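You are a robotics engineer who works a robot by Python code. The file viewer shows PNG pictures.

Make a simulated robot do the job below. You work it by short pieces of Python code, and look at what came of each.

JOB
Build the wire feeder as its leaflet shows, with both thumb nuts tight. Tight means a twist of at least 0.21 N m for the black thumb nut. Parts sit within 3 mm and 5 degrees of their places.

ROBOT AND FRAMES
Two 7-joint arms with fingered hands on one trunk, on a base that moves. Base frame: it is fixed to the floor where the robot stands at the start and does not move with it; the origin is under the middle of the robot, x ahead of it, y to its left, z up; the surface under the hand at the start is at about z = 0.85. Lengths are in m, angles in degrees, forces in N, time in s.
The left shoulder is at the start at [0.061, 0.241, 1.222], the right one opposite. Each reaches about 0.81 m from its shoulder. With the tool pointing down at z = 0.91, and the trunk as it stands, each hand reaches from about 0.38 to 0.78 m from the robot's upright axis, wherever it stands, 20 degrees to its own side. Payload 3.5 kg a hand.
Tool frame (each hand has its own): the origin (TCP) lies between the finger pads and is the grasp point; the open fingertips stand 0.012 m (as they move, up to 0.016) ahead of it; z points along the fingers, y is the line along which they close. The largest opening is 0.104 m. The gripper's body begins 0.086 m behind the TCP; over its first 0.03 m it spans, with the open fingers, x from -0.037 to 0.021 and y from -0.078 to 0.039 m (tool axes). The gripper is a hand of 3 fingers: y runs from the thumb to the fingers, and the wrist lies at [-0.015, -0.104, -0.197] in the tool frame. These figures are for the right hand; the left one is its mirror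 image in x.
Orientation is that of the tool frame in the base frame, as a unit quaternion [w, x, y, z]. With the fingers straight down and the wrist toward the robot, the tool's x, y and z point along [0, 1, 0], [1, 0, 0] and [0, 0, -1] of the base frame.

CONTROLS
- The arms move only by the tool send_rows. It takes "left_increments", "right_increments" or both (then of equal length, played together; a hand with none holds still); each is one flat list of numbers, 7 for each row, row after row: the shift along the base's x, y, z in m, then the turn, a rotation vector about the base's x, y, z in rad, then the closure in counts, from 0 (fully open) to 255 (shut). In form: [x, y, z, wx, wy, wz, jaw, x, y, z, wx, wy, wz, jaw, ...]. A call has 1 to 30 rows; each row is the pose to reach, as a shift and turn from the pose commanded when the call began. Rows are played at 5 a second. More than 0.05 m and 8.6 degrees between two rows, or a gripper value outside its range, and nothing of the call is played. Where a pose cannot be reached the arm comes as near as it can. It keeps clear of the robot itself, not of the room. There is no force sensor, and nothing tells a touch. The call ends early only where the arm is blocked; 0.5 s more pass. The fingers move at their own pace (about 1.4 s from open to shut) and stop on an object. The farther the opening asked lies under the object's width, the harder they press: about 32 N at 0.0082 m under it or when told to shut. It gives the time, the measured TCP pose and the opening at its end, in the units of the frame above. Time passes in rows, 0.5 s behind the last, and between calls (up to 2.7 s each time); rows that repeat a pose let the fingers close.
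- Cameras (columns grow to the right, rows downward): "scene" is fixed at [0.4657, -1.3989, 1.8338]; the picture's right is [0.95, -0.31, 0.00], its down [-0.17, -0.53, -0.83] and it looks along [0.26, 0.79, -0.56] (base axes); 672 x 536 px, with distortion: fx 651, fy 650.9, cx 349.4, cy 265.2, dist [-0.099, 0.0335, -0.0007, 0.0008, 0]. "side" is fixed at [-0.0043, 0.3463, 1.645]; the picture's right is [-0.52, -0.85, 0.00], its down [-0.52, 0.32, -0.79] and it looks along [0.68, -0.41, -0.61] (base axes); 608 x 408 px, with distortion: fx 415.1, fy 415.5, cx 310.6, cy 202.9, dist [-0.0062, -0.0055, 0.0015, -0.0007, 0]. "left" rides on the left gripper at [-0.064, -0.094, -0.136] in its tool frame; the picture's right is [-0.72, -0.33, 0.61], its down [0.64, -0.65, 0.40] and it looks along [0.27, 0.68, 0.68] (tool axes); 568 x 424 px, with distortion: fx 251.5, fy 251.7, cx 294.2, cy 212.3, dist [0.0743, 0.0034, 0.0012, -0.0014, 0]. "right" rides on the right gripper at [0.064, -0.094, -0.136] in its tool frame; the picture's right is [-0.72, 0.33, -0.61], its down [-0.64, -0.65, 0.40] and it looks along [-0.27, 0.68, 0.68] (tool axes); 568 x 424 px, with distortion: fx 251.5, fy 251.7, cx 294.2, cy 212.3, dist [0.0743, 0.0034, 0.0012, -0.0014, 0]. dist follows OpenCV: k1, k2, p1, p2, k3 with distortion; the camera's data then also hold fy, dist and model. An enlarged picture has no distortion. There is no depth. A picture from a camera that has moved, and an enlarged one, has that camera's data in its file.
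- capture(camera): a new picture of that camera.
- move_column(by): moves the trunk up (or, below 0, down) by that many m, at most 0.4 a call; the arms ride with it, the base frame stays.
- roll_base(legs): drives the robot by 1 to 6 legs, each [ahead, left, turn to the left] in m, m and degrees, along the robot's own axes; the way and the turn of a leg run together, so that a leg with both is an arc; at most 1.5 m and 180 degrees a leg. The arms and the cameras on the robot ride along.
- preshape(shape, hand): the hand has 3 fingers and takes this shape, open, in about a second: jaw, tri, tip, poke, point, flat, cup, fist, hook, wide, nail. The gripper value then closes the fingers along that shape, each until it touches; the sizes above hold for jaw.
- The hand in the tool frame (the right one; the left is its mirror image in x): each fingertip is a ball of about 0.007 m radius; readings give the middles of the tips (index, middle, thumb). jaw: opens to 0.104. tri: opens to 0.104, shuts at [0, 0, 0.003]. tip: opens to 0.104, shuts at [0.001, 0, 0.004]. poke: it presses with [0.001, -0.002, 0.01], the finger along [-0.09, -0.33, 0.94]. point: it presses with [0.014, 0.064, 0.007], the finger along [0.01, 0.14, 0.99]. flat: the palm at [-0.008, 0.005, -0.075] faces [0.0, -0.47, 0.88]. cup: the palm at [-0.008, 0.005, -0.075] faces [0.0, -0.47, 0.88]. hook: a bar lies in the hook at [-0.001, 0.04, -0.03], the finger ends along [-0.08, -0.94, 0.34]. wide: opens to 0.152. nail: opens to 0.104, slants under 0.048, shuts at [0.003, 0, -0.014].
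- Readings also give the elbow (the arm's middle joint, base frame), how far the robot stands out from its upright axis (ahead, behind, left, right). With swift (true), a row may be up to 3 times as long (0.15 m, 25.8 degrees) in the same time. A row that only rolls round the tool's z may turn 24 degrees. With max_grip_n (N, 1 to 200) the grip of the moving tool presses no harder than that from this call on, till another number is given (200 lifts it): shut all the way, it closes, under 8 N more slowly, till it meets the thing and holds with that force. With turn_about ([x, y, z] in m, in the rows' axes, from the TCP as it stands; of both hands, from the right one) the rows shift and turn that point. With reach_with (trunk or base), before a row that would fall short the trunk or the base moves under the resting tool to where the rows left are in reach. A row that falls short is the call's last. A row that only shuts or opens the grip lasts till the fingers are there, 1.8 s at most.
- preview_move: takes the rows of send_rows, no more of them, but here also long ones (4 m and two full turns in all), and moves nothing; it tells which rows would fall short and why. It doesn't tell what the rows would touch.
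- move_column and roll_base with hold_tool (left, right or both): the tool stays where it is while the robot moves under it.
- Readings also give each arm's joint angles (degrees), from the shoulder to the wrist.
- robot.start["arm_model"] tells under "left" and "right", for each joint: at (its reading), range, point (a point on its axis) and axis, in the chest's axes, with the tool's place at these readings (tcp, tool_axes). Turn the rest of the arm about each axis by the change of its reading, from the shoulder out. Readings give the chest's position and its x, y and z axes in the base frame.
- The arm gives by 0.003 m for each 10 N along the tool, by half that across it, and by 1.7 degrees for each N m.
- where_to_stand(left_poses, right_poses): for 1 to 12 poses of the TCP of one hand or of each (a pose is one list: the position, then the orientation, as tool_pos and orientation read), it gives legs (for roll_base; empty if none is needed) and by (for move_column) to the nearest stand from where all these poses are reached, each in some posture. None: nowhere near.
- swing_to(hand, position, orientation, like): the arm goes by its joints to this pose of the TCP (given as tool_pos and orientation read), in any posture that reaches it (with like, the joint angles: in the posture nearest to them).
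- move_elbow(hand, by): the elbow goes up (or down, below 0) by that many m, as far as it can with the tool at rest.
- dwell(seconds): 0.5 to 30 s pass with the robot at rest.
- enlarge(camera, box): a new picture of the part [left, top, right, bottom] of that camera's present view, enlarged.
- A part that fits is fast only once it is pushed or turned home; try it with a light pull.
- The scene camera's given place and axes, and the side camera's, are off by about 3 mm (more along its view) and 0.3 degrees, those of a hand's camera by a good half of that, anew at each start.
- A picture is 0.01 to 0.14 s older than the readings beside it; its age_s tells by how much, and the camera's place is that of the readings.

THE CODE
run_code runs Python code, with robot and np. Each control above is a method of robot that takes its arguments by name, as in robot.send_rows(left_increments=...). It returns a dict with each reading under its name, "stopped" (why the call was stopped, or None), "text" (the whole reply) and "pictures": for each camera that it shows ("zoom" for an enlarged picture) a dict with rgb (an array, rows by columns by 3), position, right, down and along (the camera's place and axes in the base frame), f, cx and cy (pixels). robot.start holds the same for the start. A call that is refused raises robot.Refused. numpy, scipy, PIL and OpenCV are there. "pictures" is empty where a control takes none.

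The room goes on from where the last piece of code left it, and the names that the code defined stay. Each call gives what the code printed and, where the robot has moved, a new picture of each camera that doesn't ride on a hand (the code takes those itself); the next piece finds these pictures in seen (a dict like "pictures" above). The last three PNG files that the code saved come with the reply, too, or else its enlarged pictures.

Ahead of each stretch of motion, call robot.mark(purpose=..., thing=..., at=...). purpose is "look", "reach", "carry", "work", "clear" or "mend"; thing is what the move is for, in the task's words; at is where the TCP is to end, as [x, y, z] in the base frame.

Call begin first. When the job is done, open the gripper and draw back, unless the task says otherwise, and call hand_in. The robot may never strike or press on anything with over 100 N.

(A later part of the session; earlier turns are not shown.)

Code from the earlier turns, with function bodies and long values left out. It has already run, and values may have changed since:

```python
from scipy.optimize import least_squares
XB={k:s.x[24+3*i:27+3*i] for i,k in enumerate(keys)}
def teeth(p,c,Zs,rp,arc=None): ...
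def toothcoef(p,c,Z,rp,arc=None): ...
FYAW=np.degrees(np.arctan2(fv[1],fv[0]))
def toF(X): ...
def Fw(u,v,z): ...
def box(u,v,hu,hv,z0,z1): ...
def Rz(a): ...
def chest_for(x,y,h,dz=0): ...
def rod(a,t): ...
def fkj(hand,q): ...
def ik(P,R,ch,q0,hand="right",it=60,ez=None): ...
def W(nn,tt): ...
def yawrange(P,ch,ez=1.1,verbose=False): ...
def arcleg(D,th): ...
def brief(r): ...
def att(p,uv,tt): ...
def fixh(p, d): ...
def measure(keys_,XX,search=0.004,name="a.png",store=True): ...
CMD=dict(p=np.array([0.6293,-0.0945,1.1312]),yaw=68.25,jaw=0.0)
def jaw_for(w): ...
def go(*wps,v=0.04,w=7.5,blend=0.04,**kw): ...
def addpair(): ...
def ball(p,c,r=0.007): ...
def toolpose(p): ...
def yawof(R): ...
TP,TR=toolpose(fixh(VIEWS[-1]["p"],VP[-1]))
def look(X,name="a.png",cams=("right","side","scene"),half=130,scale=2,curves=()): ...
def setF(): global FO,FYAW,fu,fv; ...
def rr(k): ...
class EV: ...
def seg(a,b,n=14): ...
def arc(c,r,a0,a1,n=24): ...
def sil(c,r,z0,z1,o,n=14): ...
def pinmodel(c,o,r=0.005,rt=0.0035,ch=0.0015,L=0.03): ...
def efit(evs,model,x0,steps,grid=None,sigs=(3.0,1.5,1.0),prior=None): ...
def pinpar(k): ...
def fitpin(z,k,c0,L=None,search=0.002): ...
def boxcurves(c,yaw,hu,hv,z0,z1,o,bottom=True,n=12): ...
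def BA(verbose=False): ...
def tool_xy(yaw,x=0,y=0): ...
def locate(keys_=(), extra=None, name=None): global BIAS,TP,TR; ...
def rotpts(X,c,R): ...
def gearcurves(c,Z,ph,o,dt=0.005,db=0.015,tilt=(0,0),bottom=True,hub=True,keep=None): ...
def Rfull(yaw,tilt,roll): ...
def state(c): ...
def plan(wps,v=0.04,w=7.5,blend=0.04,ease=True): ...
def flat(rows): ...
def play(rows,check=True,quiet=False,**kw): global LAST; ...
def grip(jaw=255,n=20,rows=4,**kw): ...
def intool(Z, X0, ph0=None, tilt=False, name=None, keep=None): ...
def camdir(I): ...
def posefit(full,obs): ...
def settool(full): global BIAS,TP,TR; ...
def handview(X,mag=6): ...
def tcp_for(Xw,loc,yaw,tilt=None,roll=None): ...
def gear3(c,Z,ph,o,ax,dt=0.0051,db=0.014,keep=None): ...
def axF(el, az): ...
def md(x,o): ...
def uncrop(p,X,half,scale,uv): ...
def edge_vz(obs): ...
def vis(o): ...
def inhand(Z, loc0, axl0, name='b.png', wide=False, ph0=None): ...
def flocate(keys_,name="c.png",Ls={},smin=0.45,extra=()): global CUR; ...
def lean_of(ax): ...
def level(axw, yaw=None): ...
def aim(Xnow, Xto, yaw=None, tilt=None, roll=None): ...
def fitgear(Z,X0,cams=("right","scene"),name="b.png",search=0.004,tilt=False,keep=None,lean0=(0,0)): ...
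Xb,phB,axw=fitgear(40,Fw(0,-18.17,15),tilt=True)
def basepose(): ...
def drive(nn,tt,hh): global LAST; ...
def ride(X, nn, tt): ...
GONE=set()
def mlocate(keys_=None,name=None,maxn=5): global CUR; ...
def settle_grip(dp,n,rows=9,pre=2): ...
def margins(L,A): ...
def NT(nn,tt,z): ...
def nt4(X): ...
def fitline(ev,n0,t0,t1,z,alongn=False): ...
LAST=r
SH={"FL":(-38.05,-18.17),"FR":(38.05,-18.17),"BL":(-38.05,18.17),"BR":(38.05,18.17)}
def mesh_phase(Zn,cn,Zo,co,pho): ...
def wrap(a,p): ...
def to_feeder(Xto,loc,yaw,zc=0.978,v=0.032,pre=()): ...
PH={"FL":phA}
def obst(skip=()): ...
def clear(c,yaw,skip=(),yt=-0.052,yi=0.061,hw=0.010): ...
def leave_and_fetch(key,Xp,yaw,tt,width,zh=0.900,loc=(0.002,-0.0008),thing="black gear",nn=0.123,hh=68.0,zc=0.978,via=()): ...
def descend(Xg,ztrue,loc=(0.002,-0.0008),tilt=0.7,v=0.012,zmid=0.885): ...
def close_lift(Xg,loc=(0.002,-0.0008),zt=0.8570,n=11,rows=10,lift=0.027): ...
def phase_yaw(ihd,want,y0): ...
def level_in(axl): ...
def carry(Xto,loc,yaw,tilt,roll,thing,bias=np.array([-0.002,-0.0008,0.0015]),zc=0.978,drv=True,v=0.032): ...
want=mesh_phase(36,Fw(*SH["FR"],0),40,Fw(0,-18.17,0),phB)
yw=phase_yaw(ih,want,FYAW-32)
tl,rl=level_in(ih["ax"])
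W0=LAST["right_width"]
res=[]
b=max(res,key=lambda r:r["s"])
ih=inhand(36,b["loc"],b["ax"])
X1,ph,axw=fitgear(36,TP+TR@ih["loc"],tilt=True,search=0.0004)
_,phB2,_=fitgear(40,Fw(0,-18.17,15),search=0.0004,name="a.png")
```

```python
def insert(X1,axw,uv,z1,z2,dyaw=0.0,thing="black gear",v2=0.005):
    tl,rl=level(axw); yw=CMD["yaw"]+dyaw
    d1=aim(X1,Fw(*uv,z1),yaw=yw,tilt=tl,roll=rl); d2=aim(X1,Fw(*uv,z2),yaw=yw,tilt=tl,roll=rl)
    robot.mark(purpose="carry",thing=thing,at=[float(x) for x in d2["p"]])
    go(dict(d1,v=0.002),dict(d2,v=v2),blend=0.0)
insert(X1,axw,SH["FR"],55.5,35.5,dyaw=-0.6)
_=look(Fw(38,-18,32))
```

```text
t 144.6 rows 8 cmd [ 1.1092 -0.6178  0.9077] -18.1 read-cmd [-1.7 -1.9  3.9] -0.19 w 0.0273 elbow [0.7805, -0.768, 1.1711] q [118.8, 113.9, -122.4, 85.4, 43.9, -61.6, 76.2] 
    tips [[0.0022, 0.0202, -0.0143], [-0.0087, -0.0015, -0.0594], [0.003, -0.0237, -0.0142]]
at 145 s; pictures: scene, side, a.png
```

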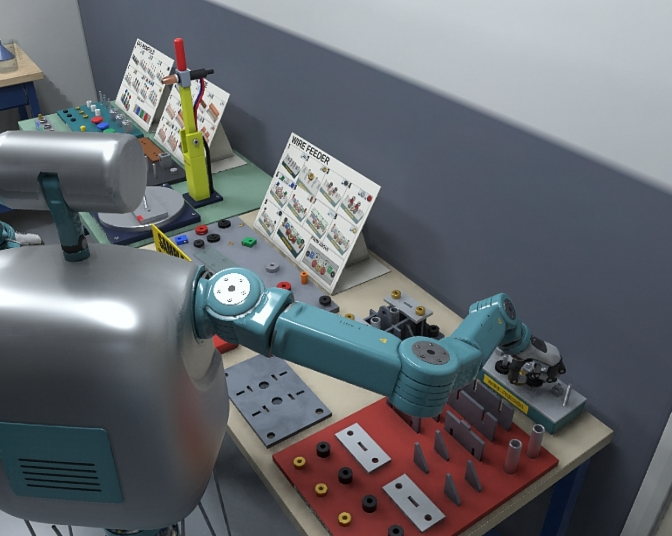

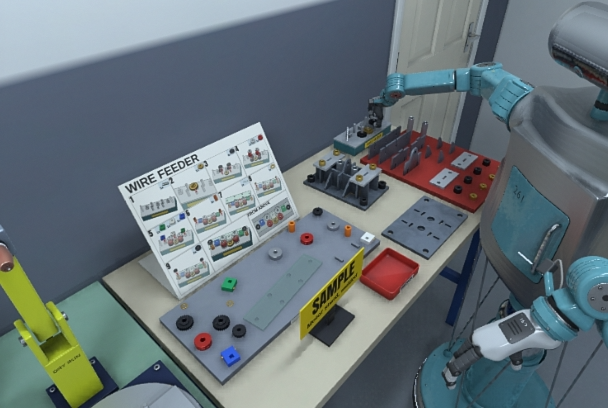

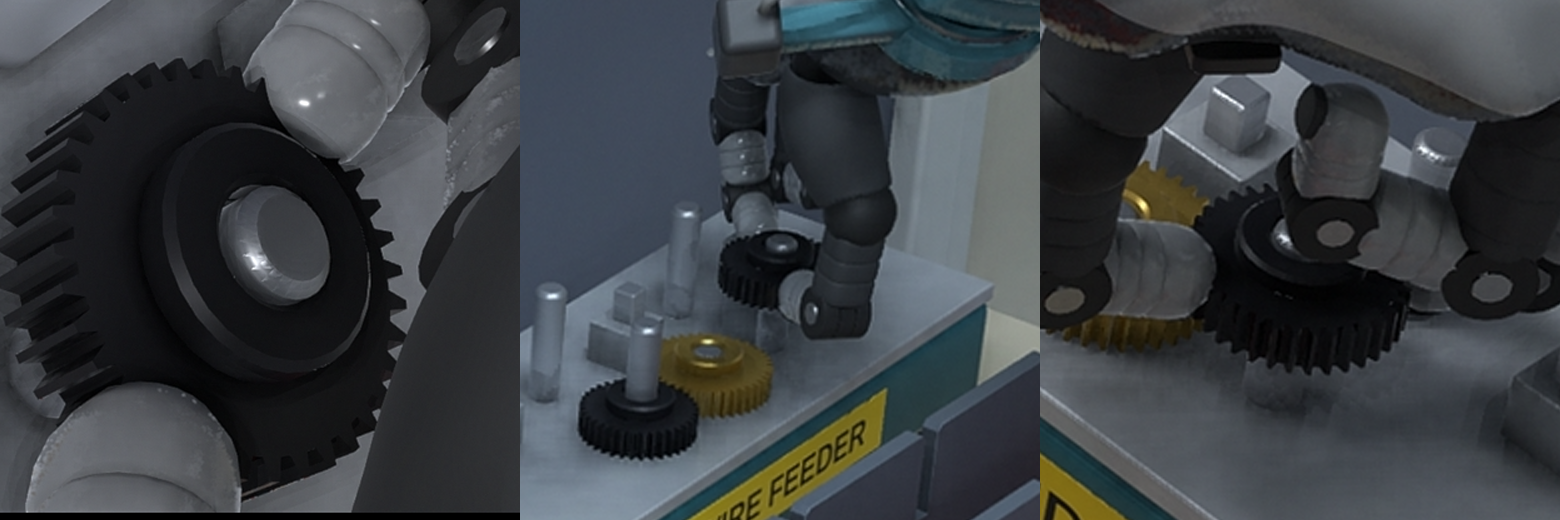

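```python
def release(width,thing,dzs=(0.004,0.014,0.03,0.045),hold=2):
    pp=CMD["p"].copy()
    robot.mark(purpose="clear",thing=thing,at=[float(pp[0]),float(pp[1]),float(pp[2]+dzs[-1])])
    j=jaw_for(width)
    play([state(dict(CMD,jaw=j))]*hold+[state(dict(CMD,jaw=j,p=pp+[0,0,dz])) for dz in dzs])
release(0.039,"black gear")
flocate(["shBL_top","shFL_top","shBR_top","shFR_top"],name=None)
XgB,PH["FR"],_=fitgear(36,Fw(*SH["FR"],15),search=0.0004)
_=look(Fw(38,-18,15))
for g,skip in (("gearC",()),("gearD",()),("gearC",("gearD",)),("gearD",("gearC",))):
    print(g,skip,[(y,round(clear(XB[g],y,skip+(g,))[0]*1000),clear(XB[g],y,skip+(g,))[1]) for y in range(-50,130,10) if clear(XB[g],y,skip+(g,))[0]>0])
```

```text
t 147.0 rows 6 cmd [ 1.1092 -0.6178  0.9527] -18.1 read-cmd [-2.9 -0.5  0.5] -0.19 w 0.0394 elbow [0.776, -0.7747, 1.1722] q [119.8, 115.6, -114.9, 88.3, 44.5, -68.7, 70.7] 
    tips [[0.0015, 0.0263, -0.0129], [-0.0083, -0.0033, -0.0469], [0.0021, -0.0278, -0.0147]]
[('shBL_top', [0.5, 1.2], 0.64), ('shFL_top', [0.4, 1.3], 0.74), ('shBR_top', [0.7, 1.2], 0.58), ('shFR_top', [0.6, 1.1], 0.59)] res [0.08 0.08 0.09 0.05]
tool [ 1.1062 -0.62    0.9531] bias [-3.01 -2.2   0.44] turn off [ 0.21  0.17 -0.23]
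gear [ 1.106  -0.6172  0.9094] F [ 38.31 -18.36  15.05] phase 4.92 lean [] score 1.07 in tool [ 1.57 -2.58 43.73]
gearC () [(-20, 3, 'wash1'), (-10, 7, 'nut2'), (60, 1, 'nut2'), (70, 0, 'plate23_1'), (80, 1, 'plate23_1')]
gearD () [(-50, 11, 'wash2'), (-40, 3, 'wash2'), (10, 1, 'red2'), (20, 1, 'red2'), (30, 4, 'red2'), (40, 9, 'red2'), (50, 11, 'gearC'), (60, 10, 'gearC'), (70, 12, 'gearC'), (80, 16, 'gearC'), (90, 21, 'gearC'), (100, 28, 'gearC'), (110, 24, 'wash2'), (120, 18, 'wash2')]
gearC ('gearD',) [(-20, 3, 'wash1'), (-10, 7, 'nut2'), (60, 1, 'nut2'), (70, 0, 'plate23_1'), (80, 1, 'plate23_1')]
gearD ('gearC',) [(-50, 11, 'wash2'), (-40, 3, 'wash2'), (10, 1, 'red2'), (20, 1, 'red2'), (30, 4, 'red2'), (40, 9, 'red2'), (50, 16, 'red2'), (60, 23, 'red2'), (70, 30, 'red2'), (80, 33, 'wash2'), (90, 31, 'wash2'), (100, 28, 'wash2'), (110, 24, 'wash2'), (120, 18, 'wash2')]
at 147 s; pictures: scene, side, b.png, a.png
```

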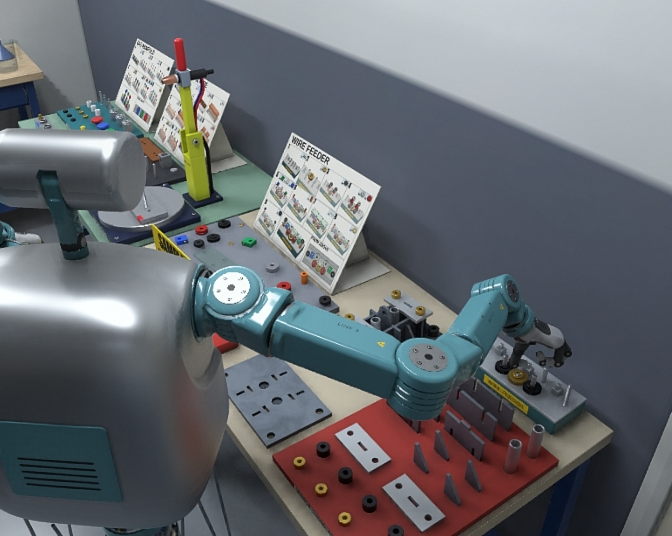

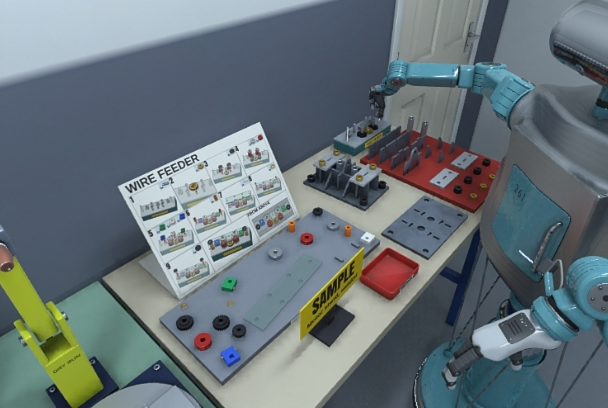

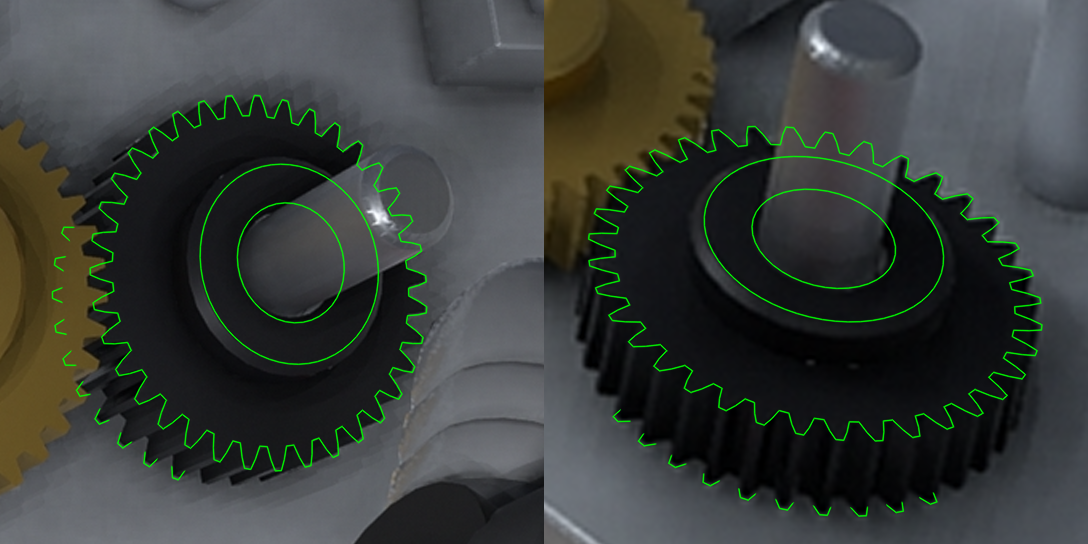

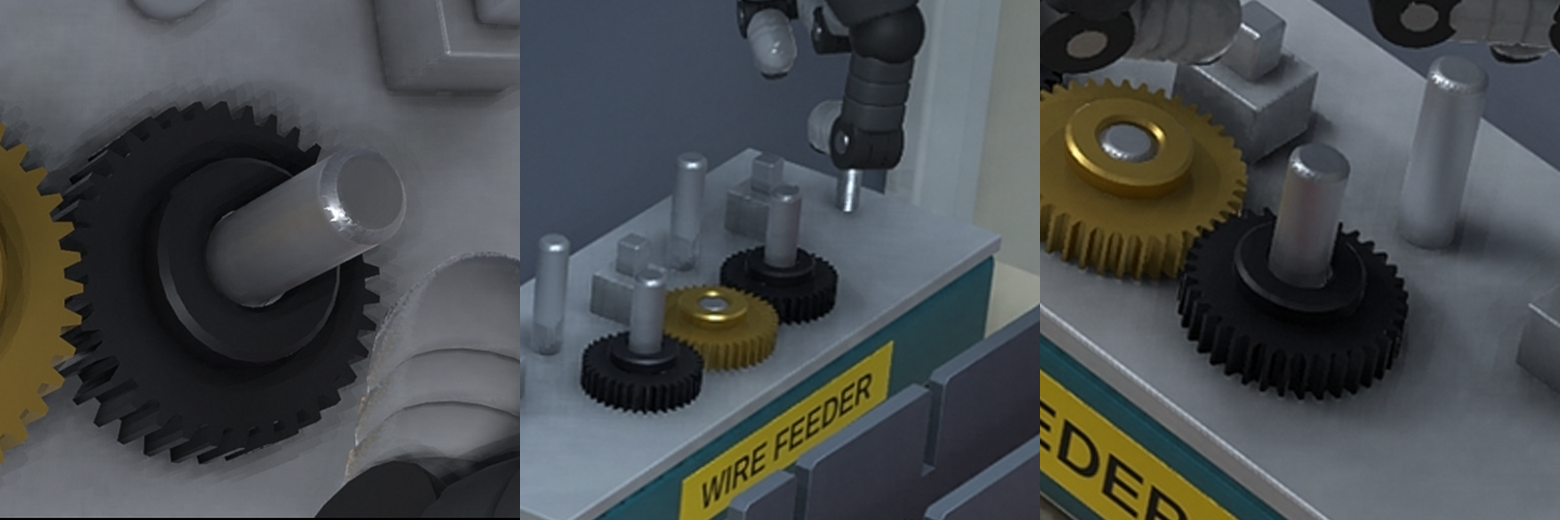

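```python
print([(y,round(clear(XB["gearC"],y,("gearC",))[0]*1000,1),clear(XB["gearC"],y,("gearC",))[1]) for y in range(-20,-4,2)])
leave_and_fetch("gearC",XB["gearC"],-13,0.24,0.045)
mlocate()
Xg,phg,_=fitgear(36,XB["gearC"],cams=("right","side"),search=0.001)
_=look(XB["gearC"])
```

```text
[(-20, np.float64(3.3), 'wash1'), (-18, np.float64(5.0), 'wash1'), (-16, np.float64(6.8), 'wash1'), (-14, np.float64(8.6), 'wash1'), (-12, np.float64(7.9), 'nut2'), (-10, np.float64(6.6), 'nut2'), (-8, np.float64(5.2), 'nut2'), (-6, np.float64(3.8), 'nut2')]
t 150.9 rows 17 cmd [ 0.696  -0.1421  0.978 ] -13.0 read-cmd [-3.4 -3.2  3.8] -0.24 w 0.0436 elbow [0.741, -0.3542, 1.2539] q [105.5, 24.3, -110.7, 89.5, 77.4, -103.7, 144.8] 
    tips [[0.0014, 0.0287, -0.013], [-0.0083, -0.0033, -0.0469], [0.0006, -0.0312, -0.0143]]
t 153.6 base [ 0.1802 -0.1993 68.1   ] [0.114 0.243] stopped None None cmd [0.5786 0.2058 0.978 ] read-cmd [ 0.8 -1.6  2. ] -0.47 w 0.0436 elbow [0.6246, -0.0089, 1.2561]
t 154.9 rows 5 cmd [0.5848 0.2152 0.9   ] -13.0 read-cmd [ 1.  -0.7  4.2] -0.49 w 0.0436 elbow [0.6133, 0.0029, 1.2061] q [96.4, 21.5, -113.0, 82.0, 70.9, -97.0, 144.4] 
    tips [[0.0014, 0.0287, -0.013], [-0.0083, -0.0033, -0.0469], [0.0006, -0.0312, -0.0143]]
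[('gearC', [-0.0, 0.2], 0.61), ('red2', [-0.2, 0.0], 0.66), ('gearD', [-0.1, 0.0], 0.57), ('wash2', [0.0, 0.2], 1.01)] res [0.11 0.13 0.08 0.09]
tool [0.5846 0.2153 0.9035] bias [-0.2   0.11  3.52] turn off [-0.1  -0.05 -0.52]
gear [0.5827 0.2174 0.8802] F [-919.41 -248.76  -14.11] phase 6.97 lean [] score 1.13 in tool [ 1.54 -2.41 23.33]
at 155 s; pictures: scene, side, b.png, a.png
```

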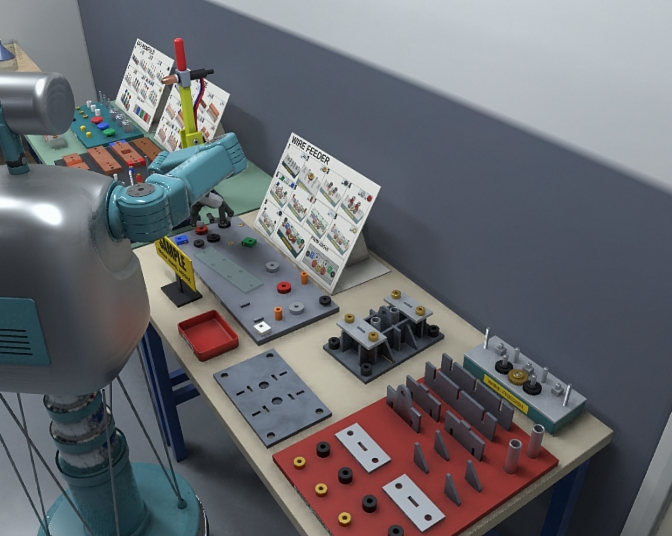

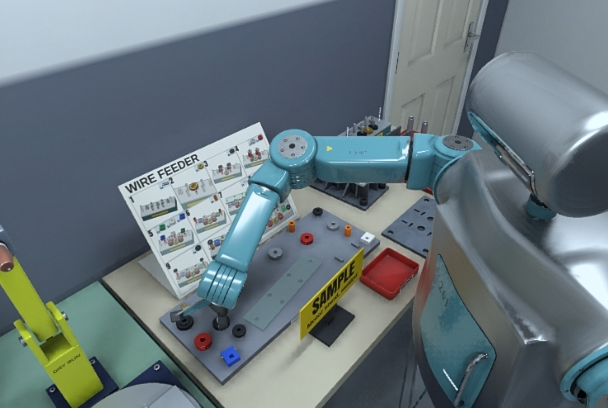

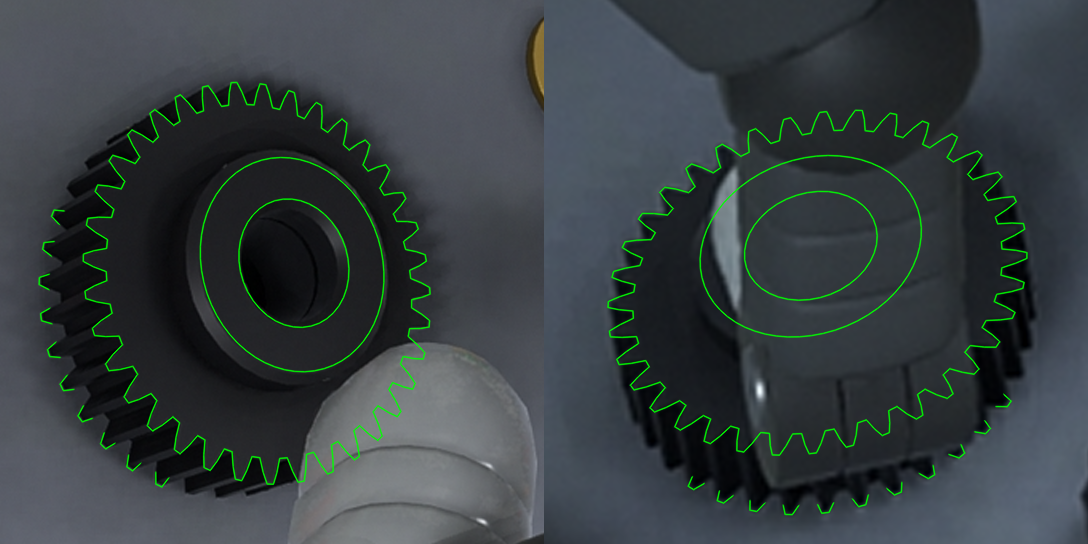

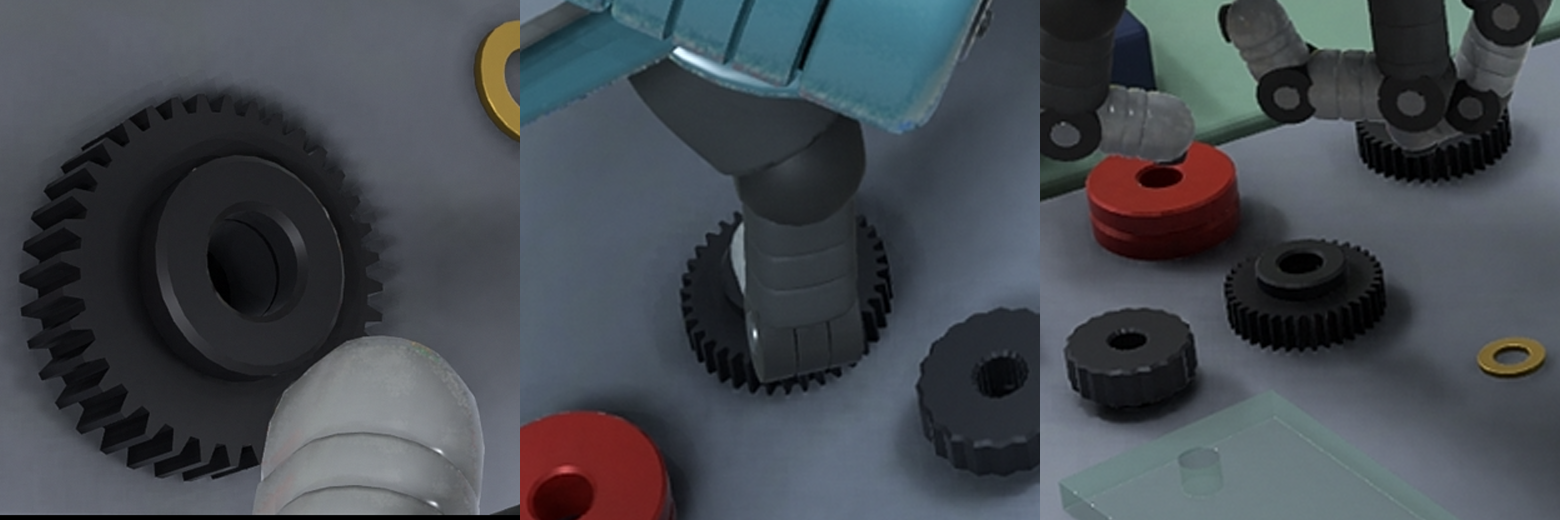

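```python
descend(Xg,0.8605)
mlocate()
Xg2,phg,_=fitgear(36,Xg,cams=("right","scene"),search=0.0006)
_=look(XB["gearC"])
```

```text
t 156.1 rows 5 cmd [0.5832 0.2151 0.857 ] -13.0 read-cmd [ 0.2 -0.5  3.4] -0.49 w 0.0436 elbow [0.6062, 0.0106, 1.186] q [92.2, 19.7, -115.0, 78.3, 69.0, -92.8, 145.5] 
    tips [[0.0014, 0.0287, -0.013], [-0.0083, -0.0033, -0.0469], [0.0006, -0.0312, -0.0143]]
[('red2', [-0.1, -1.8], 0.71), ('gearD', [-0.1, -1.8], 0.73), ('wash2', [0.2, -1.6], 1.02)] res [0.05 0.14 0.12]
tool [0.5829 0.2153 0.8604] bias [-0.31  0.2   3.42] turn off [-0.04 -0.22 -0.47]
gear [0.5827 0.2175 0.8804] F [-919.54 -248.64  -13.94] phase 6.93 lean [] score 1.04 in tool [  2.11  -0.82 -19.96]
at 156 s; pictures: scene, side, b.png, a.png
```

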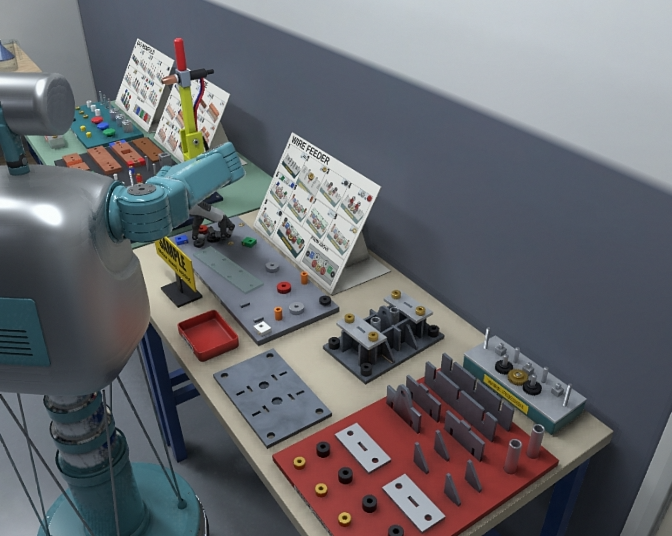

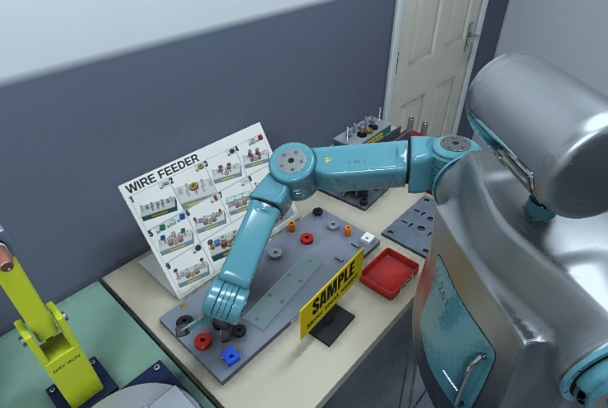

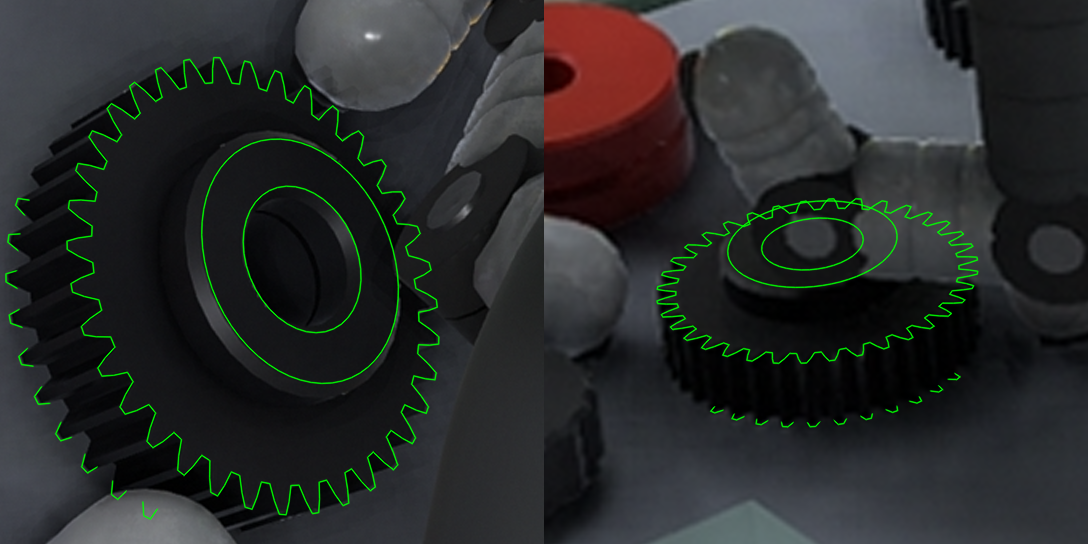

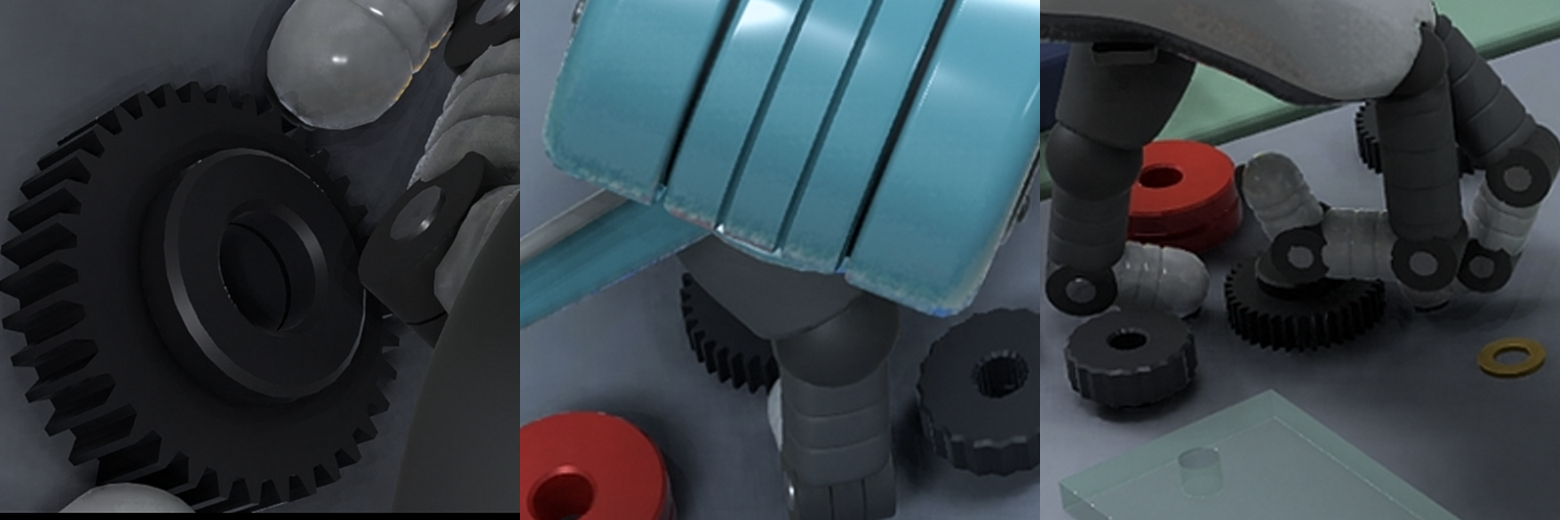

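```python
close_lift(Xg2)
ih=inhand(36,np.array([0.0025,-0.0007,-0.021]),np.array([0,0,-1.]))
_=look(XB["gearC"]+[0,0,0.015])
_,PH["FL"],_=fitgear(36,Fw(*SH["FL"],15),cams=("scene",),search=0.0003,name=None)
```

```text
dp [ 0.008   0.1131 -3.3969]
t 158.9 rows 12 cmd [0.5832 0.2152 0.8536] -13.0 read-cmd [ 1.4 -0.5  5.9] -0.49 w 0.0294 elbow [0.6053, 0.0085, 1.1818] q [91.9, 19.7, -115.0, 78.1, 68.5, -92.6, 145.6] 
    tips [[0.0017, 0.0205, -0.014], [-0.0089, -0.0028, -0.0582], [0.003, -0.024, -0.015]]
t 160.4 rows 6 cmd [0.5832 0.2152 0.8806] -13.0 read-cmd [ 1.9 -0.   3.3] -0.49 w 0.0287 elbow [0.6138, 0.0059, 1.2008] q [94.8, 20.7, -114.6, 80.4, 70.5, -94.3, 145.1] 
    tips [[0.0017, 0.0205, -0.014], [-0.0086, -0.0025, -0.0595], [0.003, -0.0231, -0.0145]]
in tool mm [  2.31  -0.19 -20.95] axis [-0.008  0.01  -1.   ] phase 5.77 score 0.67
   tips under rim top mm [  1.6 -43.7   1.6] radial [20.8 10.9 22.9]
gear [ 1.0816 -0.5446  0.9096] F [-38.25 -18.4   15.31] phase 7.36 lean [] score 0.61 in tool [-622.94  661.51  -54.83]
at 160 s; pictures: scene, side, b.png, a.png
```

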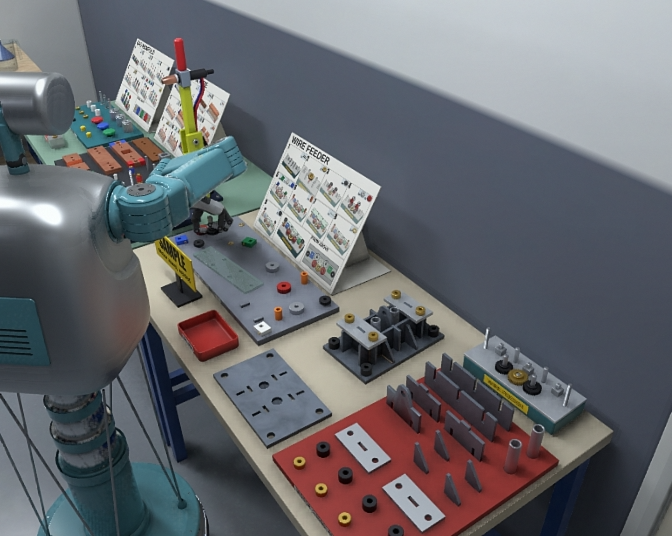

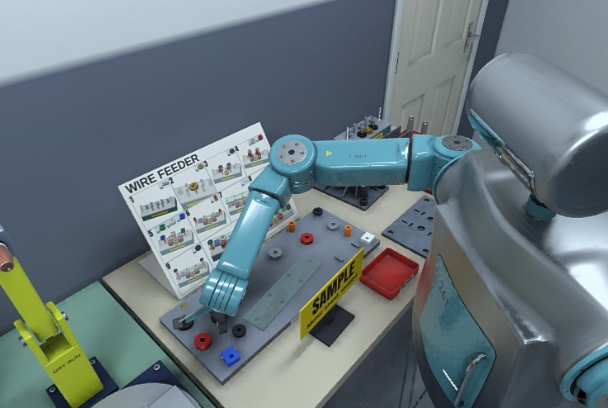

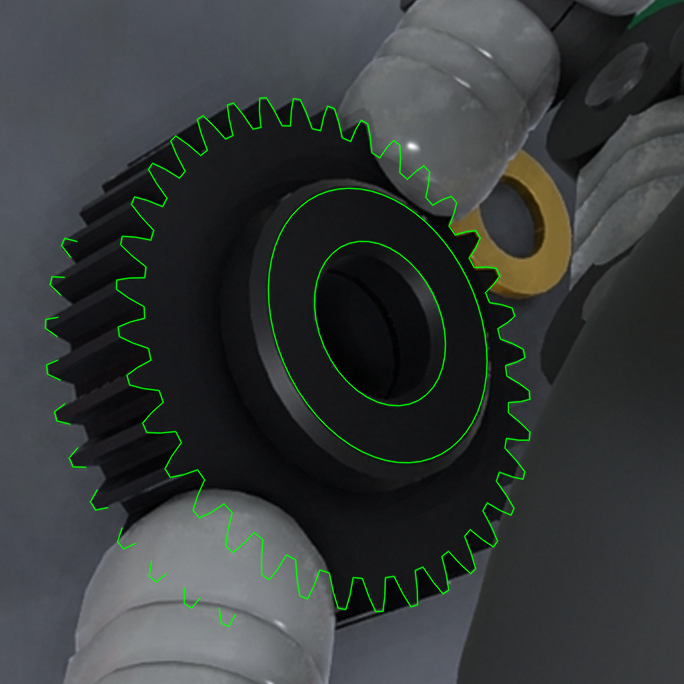

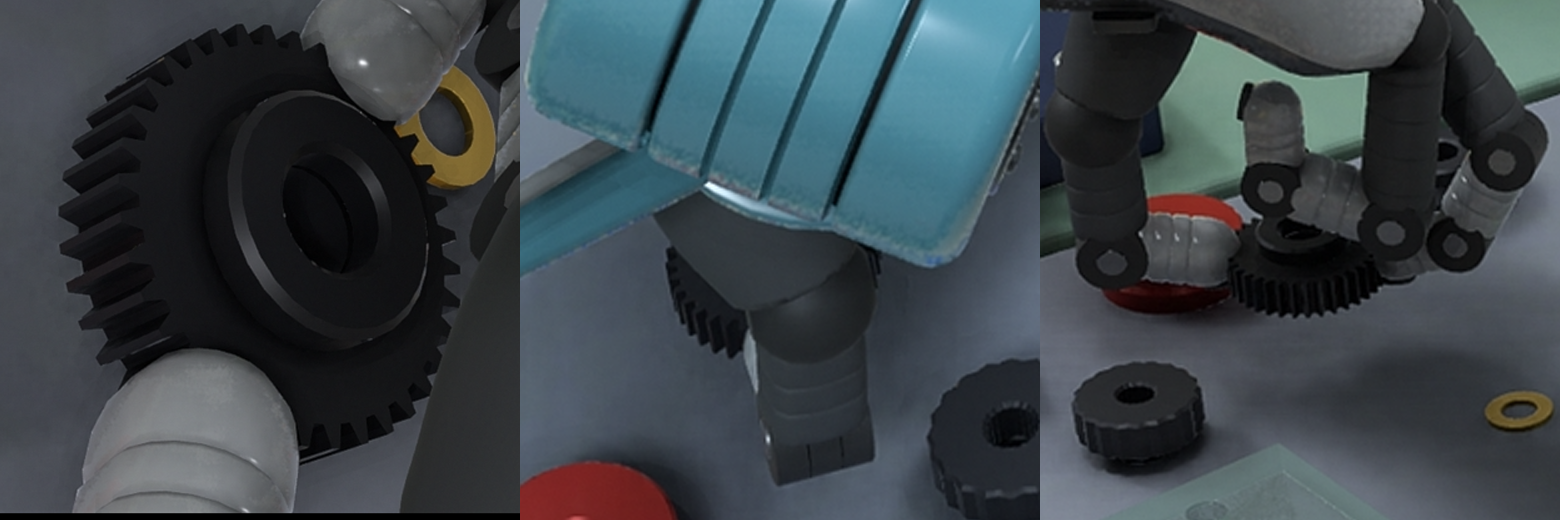

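```python
GONE.add("gearC")
want=mesh_phase(36,Fw(*SH["BL"],0),36,Fw(*SH["FL"],0),PH["FL"]); print(want)
yw=phase_yaw(ih,want,FYAW-42); tl,rl=level_in(ih["ax"]); print(yw,tl,rl)
W0=LAST["right_width"]
carry(Fw(*SH["BL"],59),ih["loc"],yw,0.5*tl,0.5*rl,"black gear",bias=np.array([-0.0024,-0.0012,0.0012]))
flocate(["studL_top","shFL_top","shBR_top","shFR_top"])
ih=inhand(36,ih["loc"],ih["ax"],name=None)
X1,ph,axw=fitgear(36,TP+TR@ih["loc"],tilt=True,search=0.0004)
```

```text
4.770002126744629
-21.004448717640425 -0.560318365858273 -0.48344152293324005
t 162.0 rows 6 cmd [0.5832 0.2152 0.978 ] -13.0 read-cmd [ 0.3 -1.8  2.6] -0.49 w 0.0284 elbow [0.6231, -0.0071, 1.2518] q [105.0, 24.1, -110.0, 87.0, 76.6, -103.1, 142.3] 
    tips [[0.0017, 0.0205, -0.014], [-0.0086, -0.0025, -0.0595], [0.0018, -0.0228, -0.0156]]
t 164.7 base [ 0.2982 -0.5454 67.7   ] [0.125 0.609] stopped None None cmd [ 0.7042 -0.1341  0.978 ] read-cmd [-6.  -1.4  3.5] 0.0 w 0.0285 elbow [0.7387, -0.3539, 1.2502]
t 169.3 rows 22 cmd [ 1.1181 -0.5343  0.9312] -21.0 read-cmd [-5.   0.2  0.9] -0.18 w 0.0286 elbow [0.8176, -0.6988, 1.2006] q [112.7, 96.6, -121.0, 79.6, 52.0, -67.7, 85.3] 
    tips [[0.0025, 0.0204, -0.0143], [-0.0086, -0.0025, -0.0595], [0.0022, -0.0246, -0.015]]
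[('studL_top', [-0.5, 0.2], 0.62), ('shFL_top', [1.8, 1.5], 0.14), ('shBR_top', [1.1, 1.6], 0.07), ('shFR_top', [-0.5, 0.9], 0.07)] res [0.02]
tool [ 1.1134 -0.5349  0.93  ] bias [-4.66 -0.54 -1.16] turn off [-0.23 -0.12 -0.17]
in tool mm [  2.45  -0.5  -20.8 ] axis [-0.021 -0.002 -1.   ] phase 5.83 score 0.7
   tips under rim top mm [  1.4 -44.    0.7] radial [20.9 10.4 24.1]
gear [ 1.1133 -0.5315  0.9518] F [-40.63  15.87  57.48] phase 4.67 lean [ 0.89 -0.41] score 1.04 in tool [  2.96  -1.19 -21.81]
at 169 s; pictures: scene, side, c.png, b.png
```

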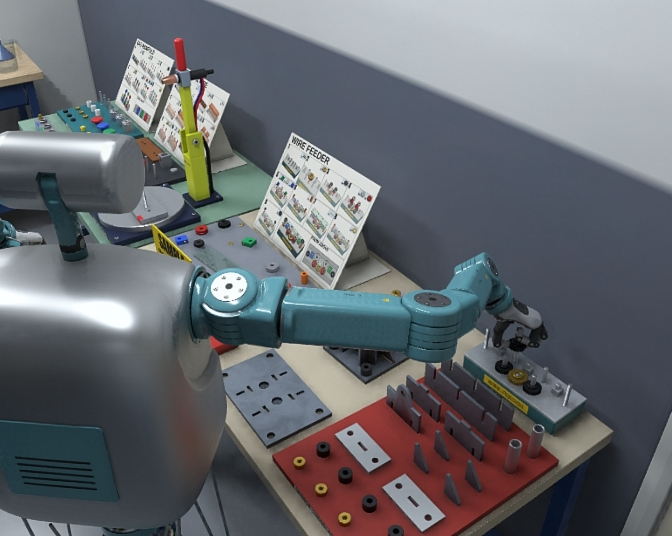

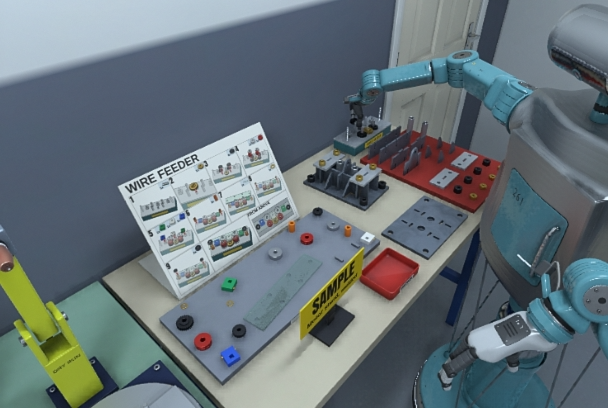

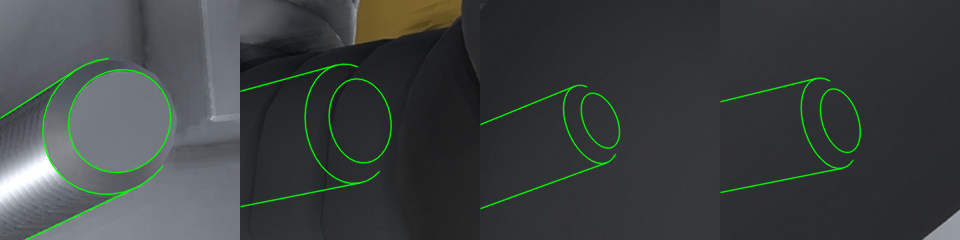

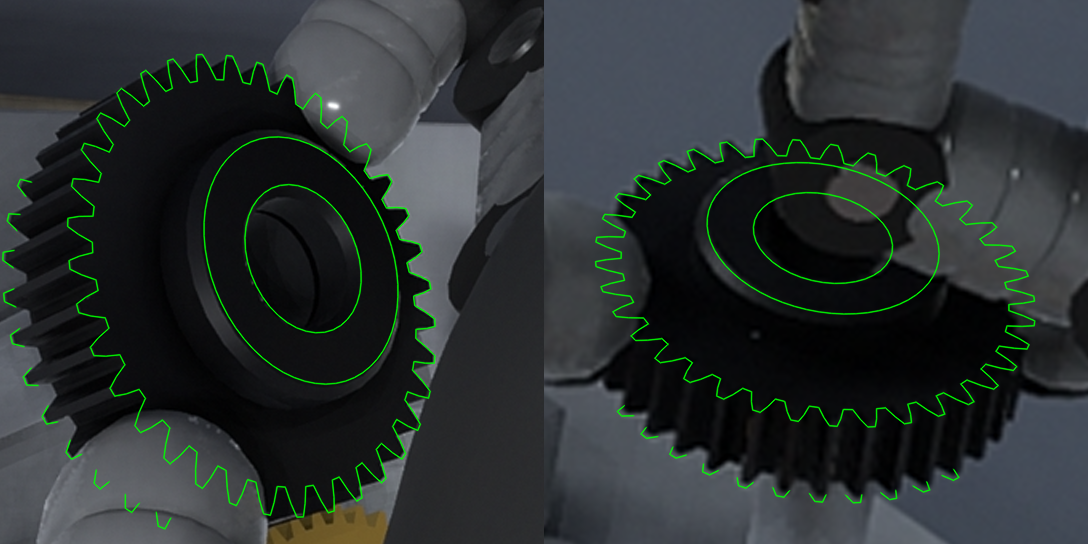

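```python
tl,rl=level(axw)
go(aim(X1,Fw(*SH["BL"],56.3),tilt=tl,roll=rl),v=0.003)
flocate(["studL_top"],name=None)
X1,ph,axw=fitgear(36,TP+TR@(ih["loc"]+[0.0004,-0.0005,-0.0008]),tilt=True,search=0.0004)
```

```text
t 169.9 rows 2 cmd [ 1.1209 -0.5364  0.93  ] -21.0 read-cmd [-6.7 -0.3  0.5] -0.09 w 0.0286 elbow [0.823, -0.6991, 1.2008] q [112.5, 96.3, -121.0, 78.9, 52.2, -67.7, 84.8] 
    tips [[0.0025, 0.0204, -0.0143], [-0.0086, -0.0025, -0.0595], [0.0022, -0.0246, -0.015]]
[('studL_top', [0.3, -0.6], 0.68)] res [0.02]
tool [ 1.1145 -0.5364  0.9312] bias [-6.42 -0.02  1.16] turn off [ 0.18 -0.33 -0.19]
gear [ 1.1148 -0.5334  0.9521] F [-38.31  16.67  57.83] phase 4.6 lean [ 0.08 -0.52] score 1.13 in tool [  2.53  -0.67 -20.98]
at 170 s; pictures: scene, side, b.png
```

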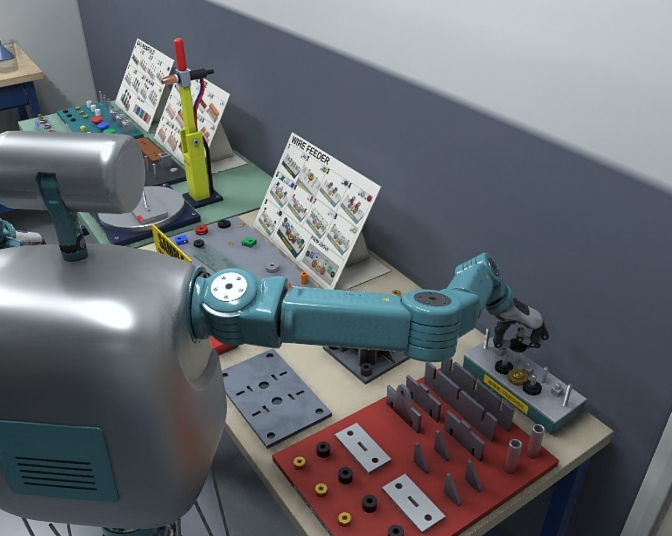

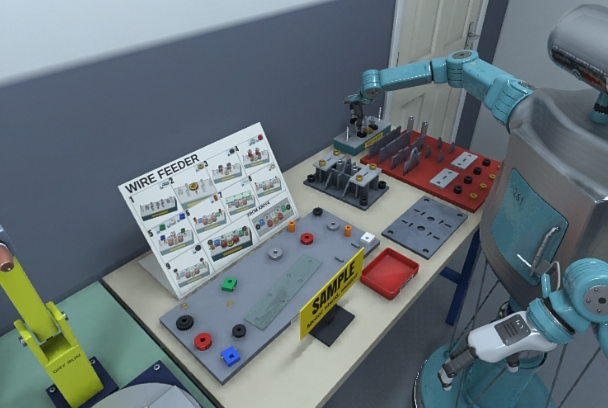

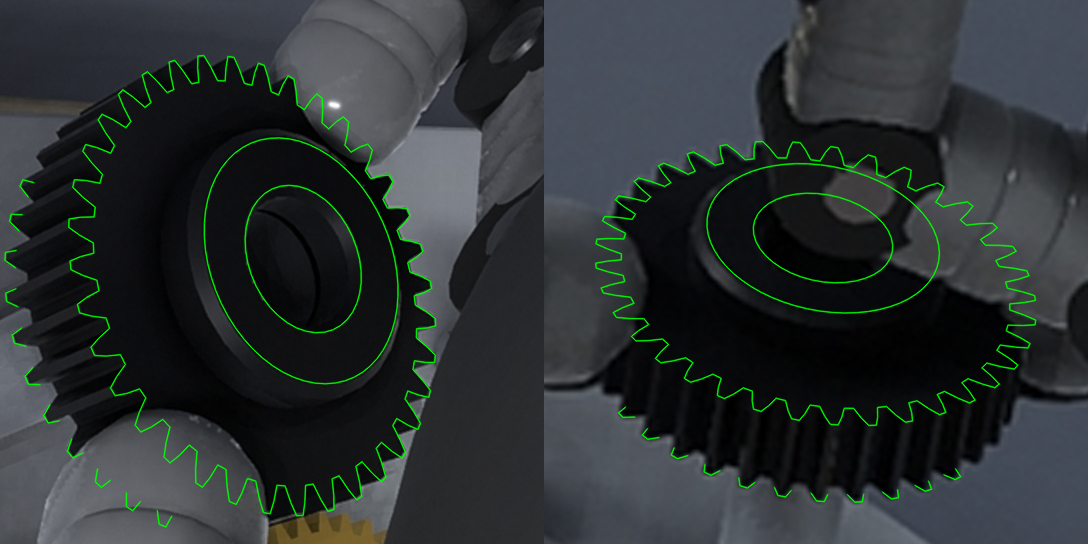

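```python
insert(X1,axw,(-38.1,17.8),55.3,35.5)
_=look(Fw(-38,18,32))
```

```text
t 171.8 rows 7 cmd [ 1.1219 -0.5362  0.9077] -21.0 read-cmd [-6.3 -0.7  5.2] -0.19 w 0.0291 elbow [0.8255, -0.6891, 1.2027] q [110.2, 94.3, -123.4, 76.4, 54.1, -64.0, 86.4] 
    tips [[0.0025, 0.0204, -0.0143], [-0.0086, -0.0025, -0.0595], [0.0031, -0.0228, -0.0151]]
at 172 s; pictures: scene, side, a.png
```

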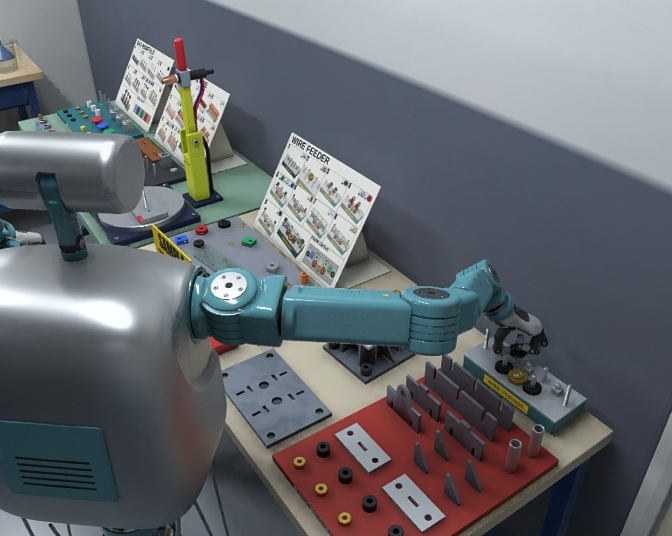

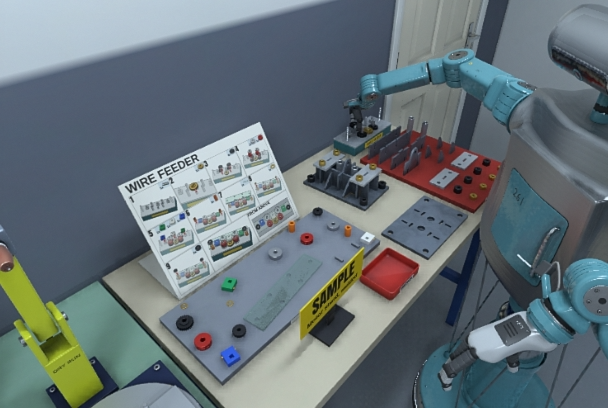

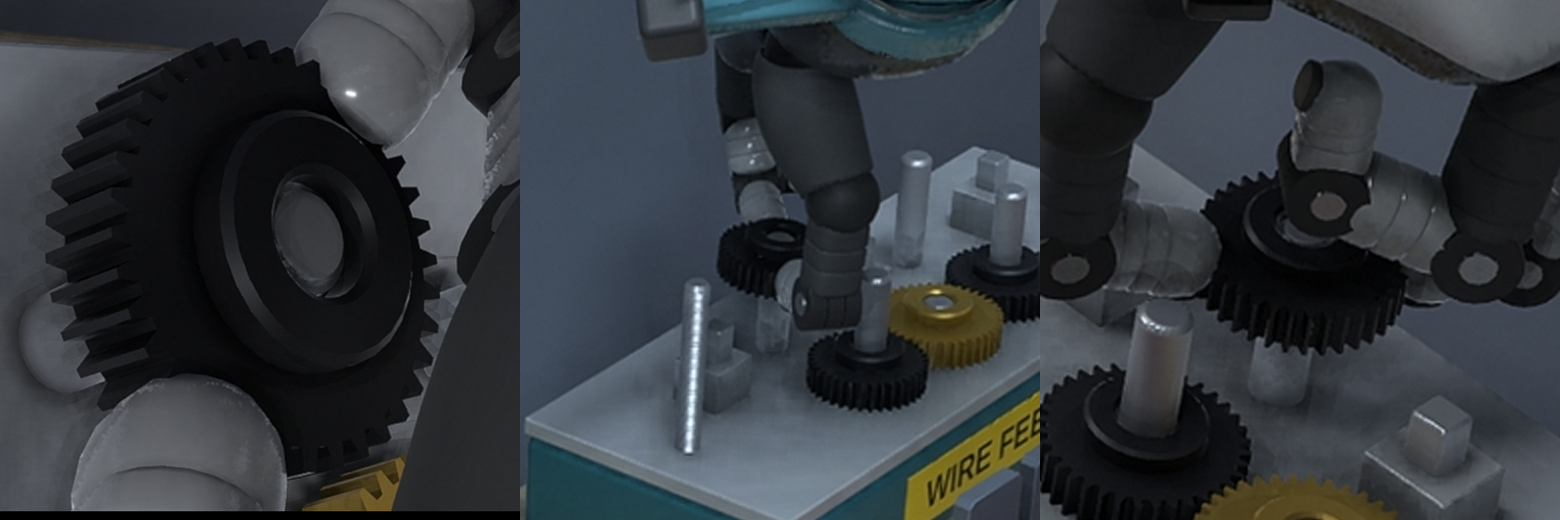

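```python
release(0.039,"black gear")
flocate(["studL_top","shBL_top","shFL_top"],name=None)
_,PH["BL"],_=fitgear(36,Fw(*SH["BL"],15),search=0.0004)
_=look(Fw(-38,18,15))
```

```text
t 174.4 rows 6 cmd [ 1.1219 -0.5362  0.9527] -21.0 read-cmd [-7.6  0.4  4.6] -0.19 w 0.0398 elbow [0.8194, -0.702, 1.2004] q [112.7, 97.2, -115.6, 79.4, 52.5, -72.4, 80.6] 
    tips [[0.0018, 0.0257, -0.0138], [-0.0088, -0.0036, -0.0464], [0.0004, -0.0277, -0.0151]]
[('studL_top', [0.3, 0.6], 0.72), ('shBL_top', [0.3, 0.4], 0.69), ('shFL_top', [-1.6, 5.7], 0.43)] res [0.08 0.05]
tool [ 1.1151 -0.5371  0.9563] bias [-6.77 -0.91  3.59] turn off [-0.07 -0.25 -0.18]
gear [ 1.1165 -0.5332  0.9092] F [-37.93  18.37  14.93] phase 1.14 lean [] score 1.09 in tool [ 5.35 -0.13 46.96]
at 174 s; pictures: scene, side, b.png, a.png
```

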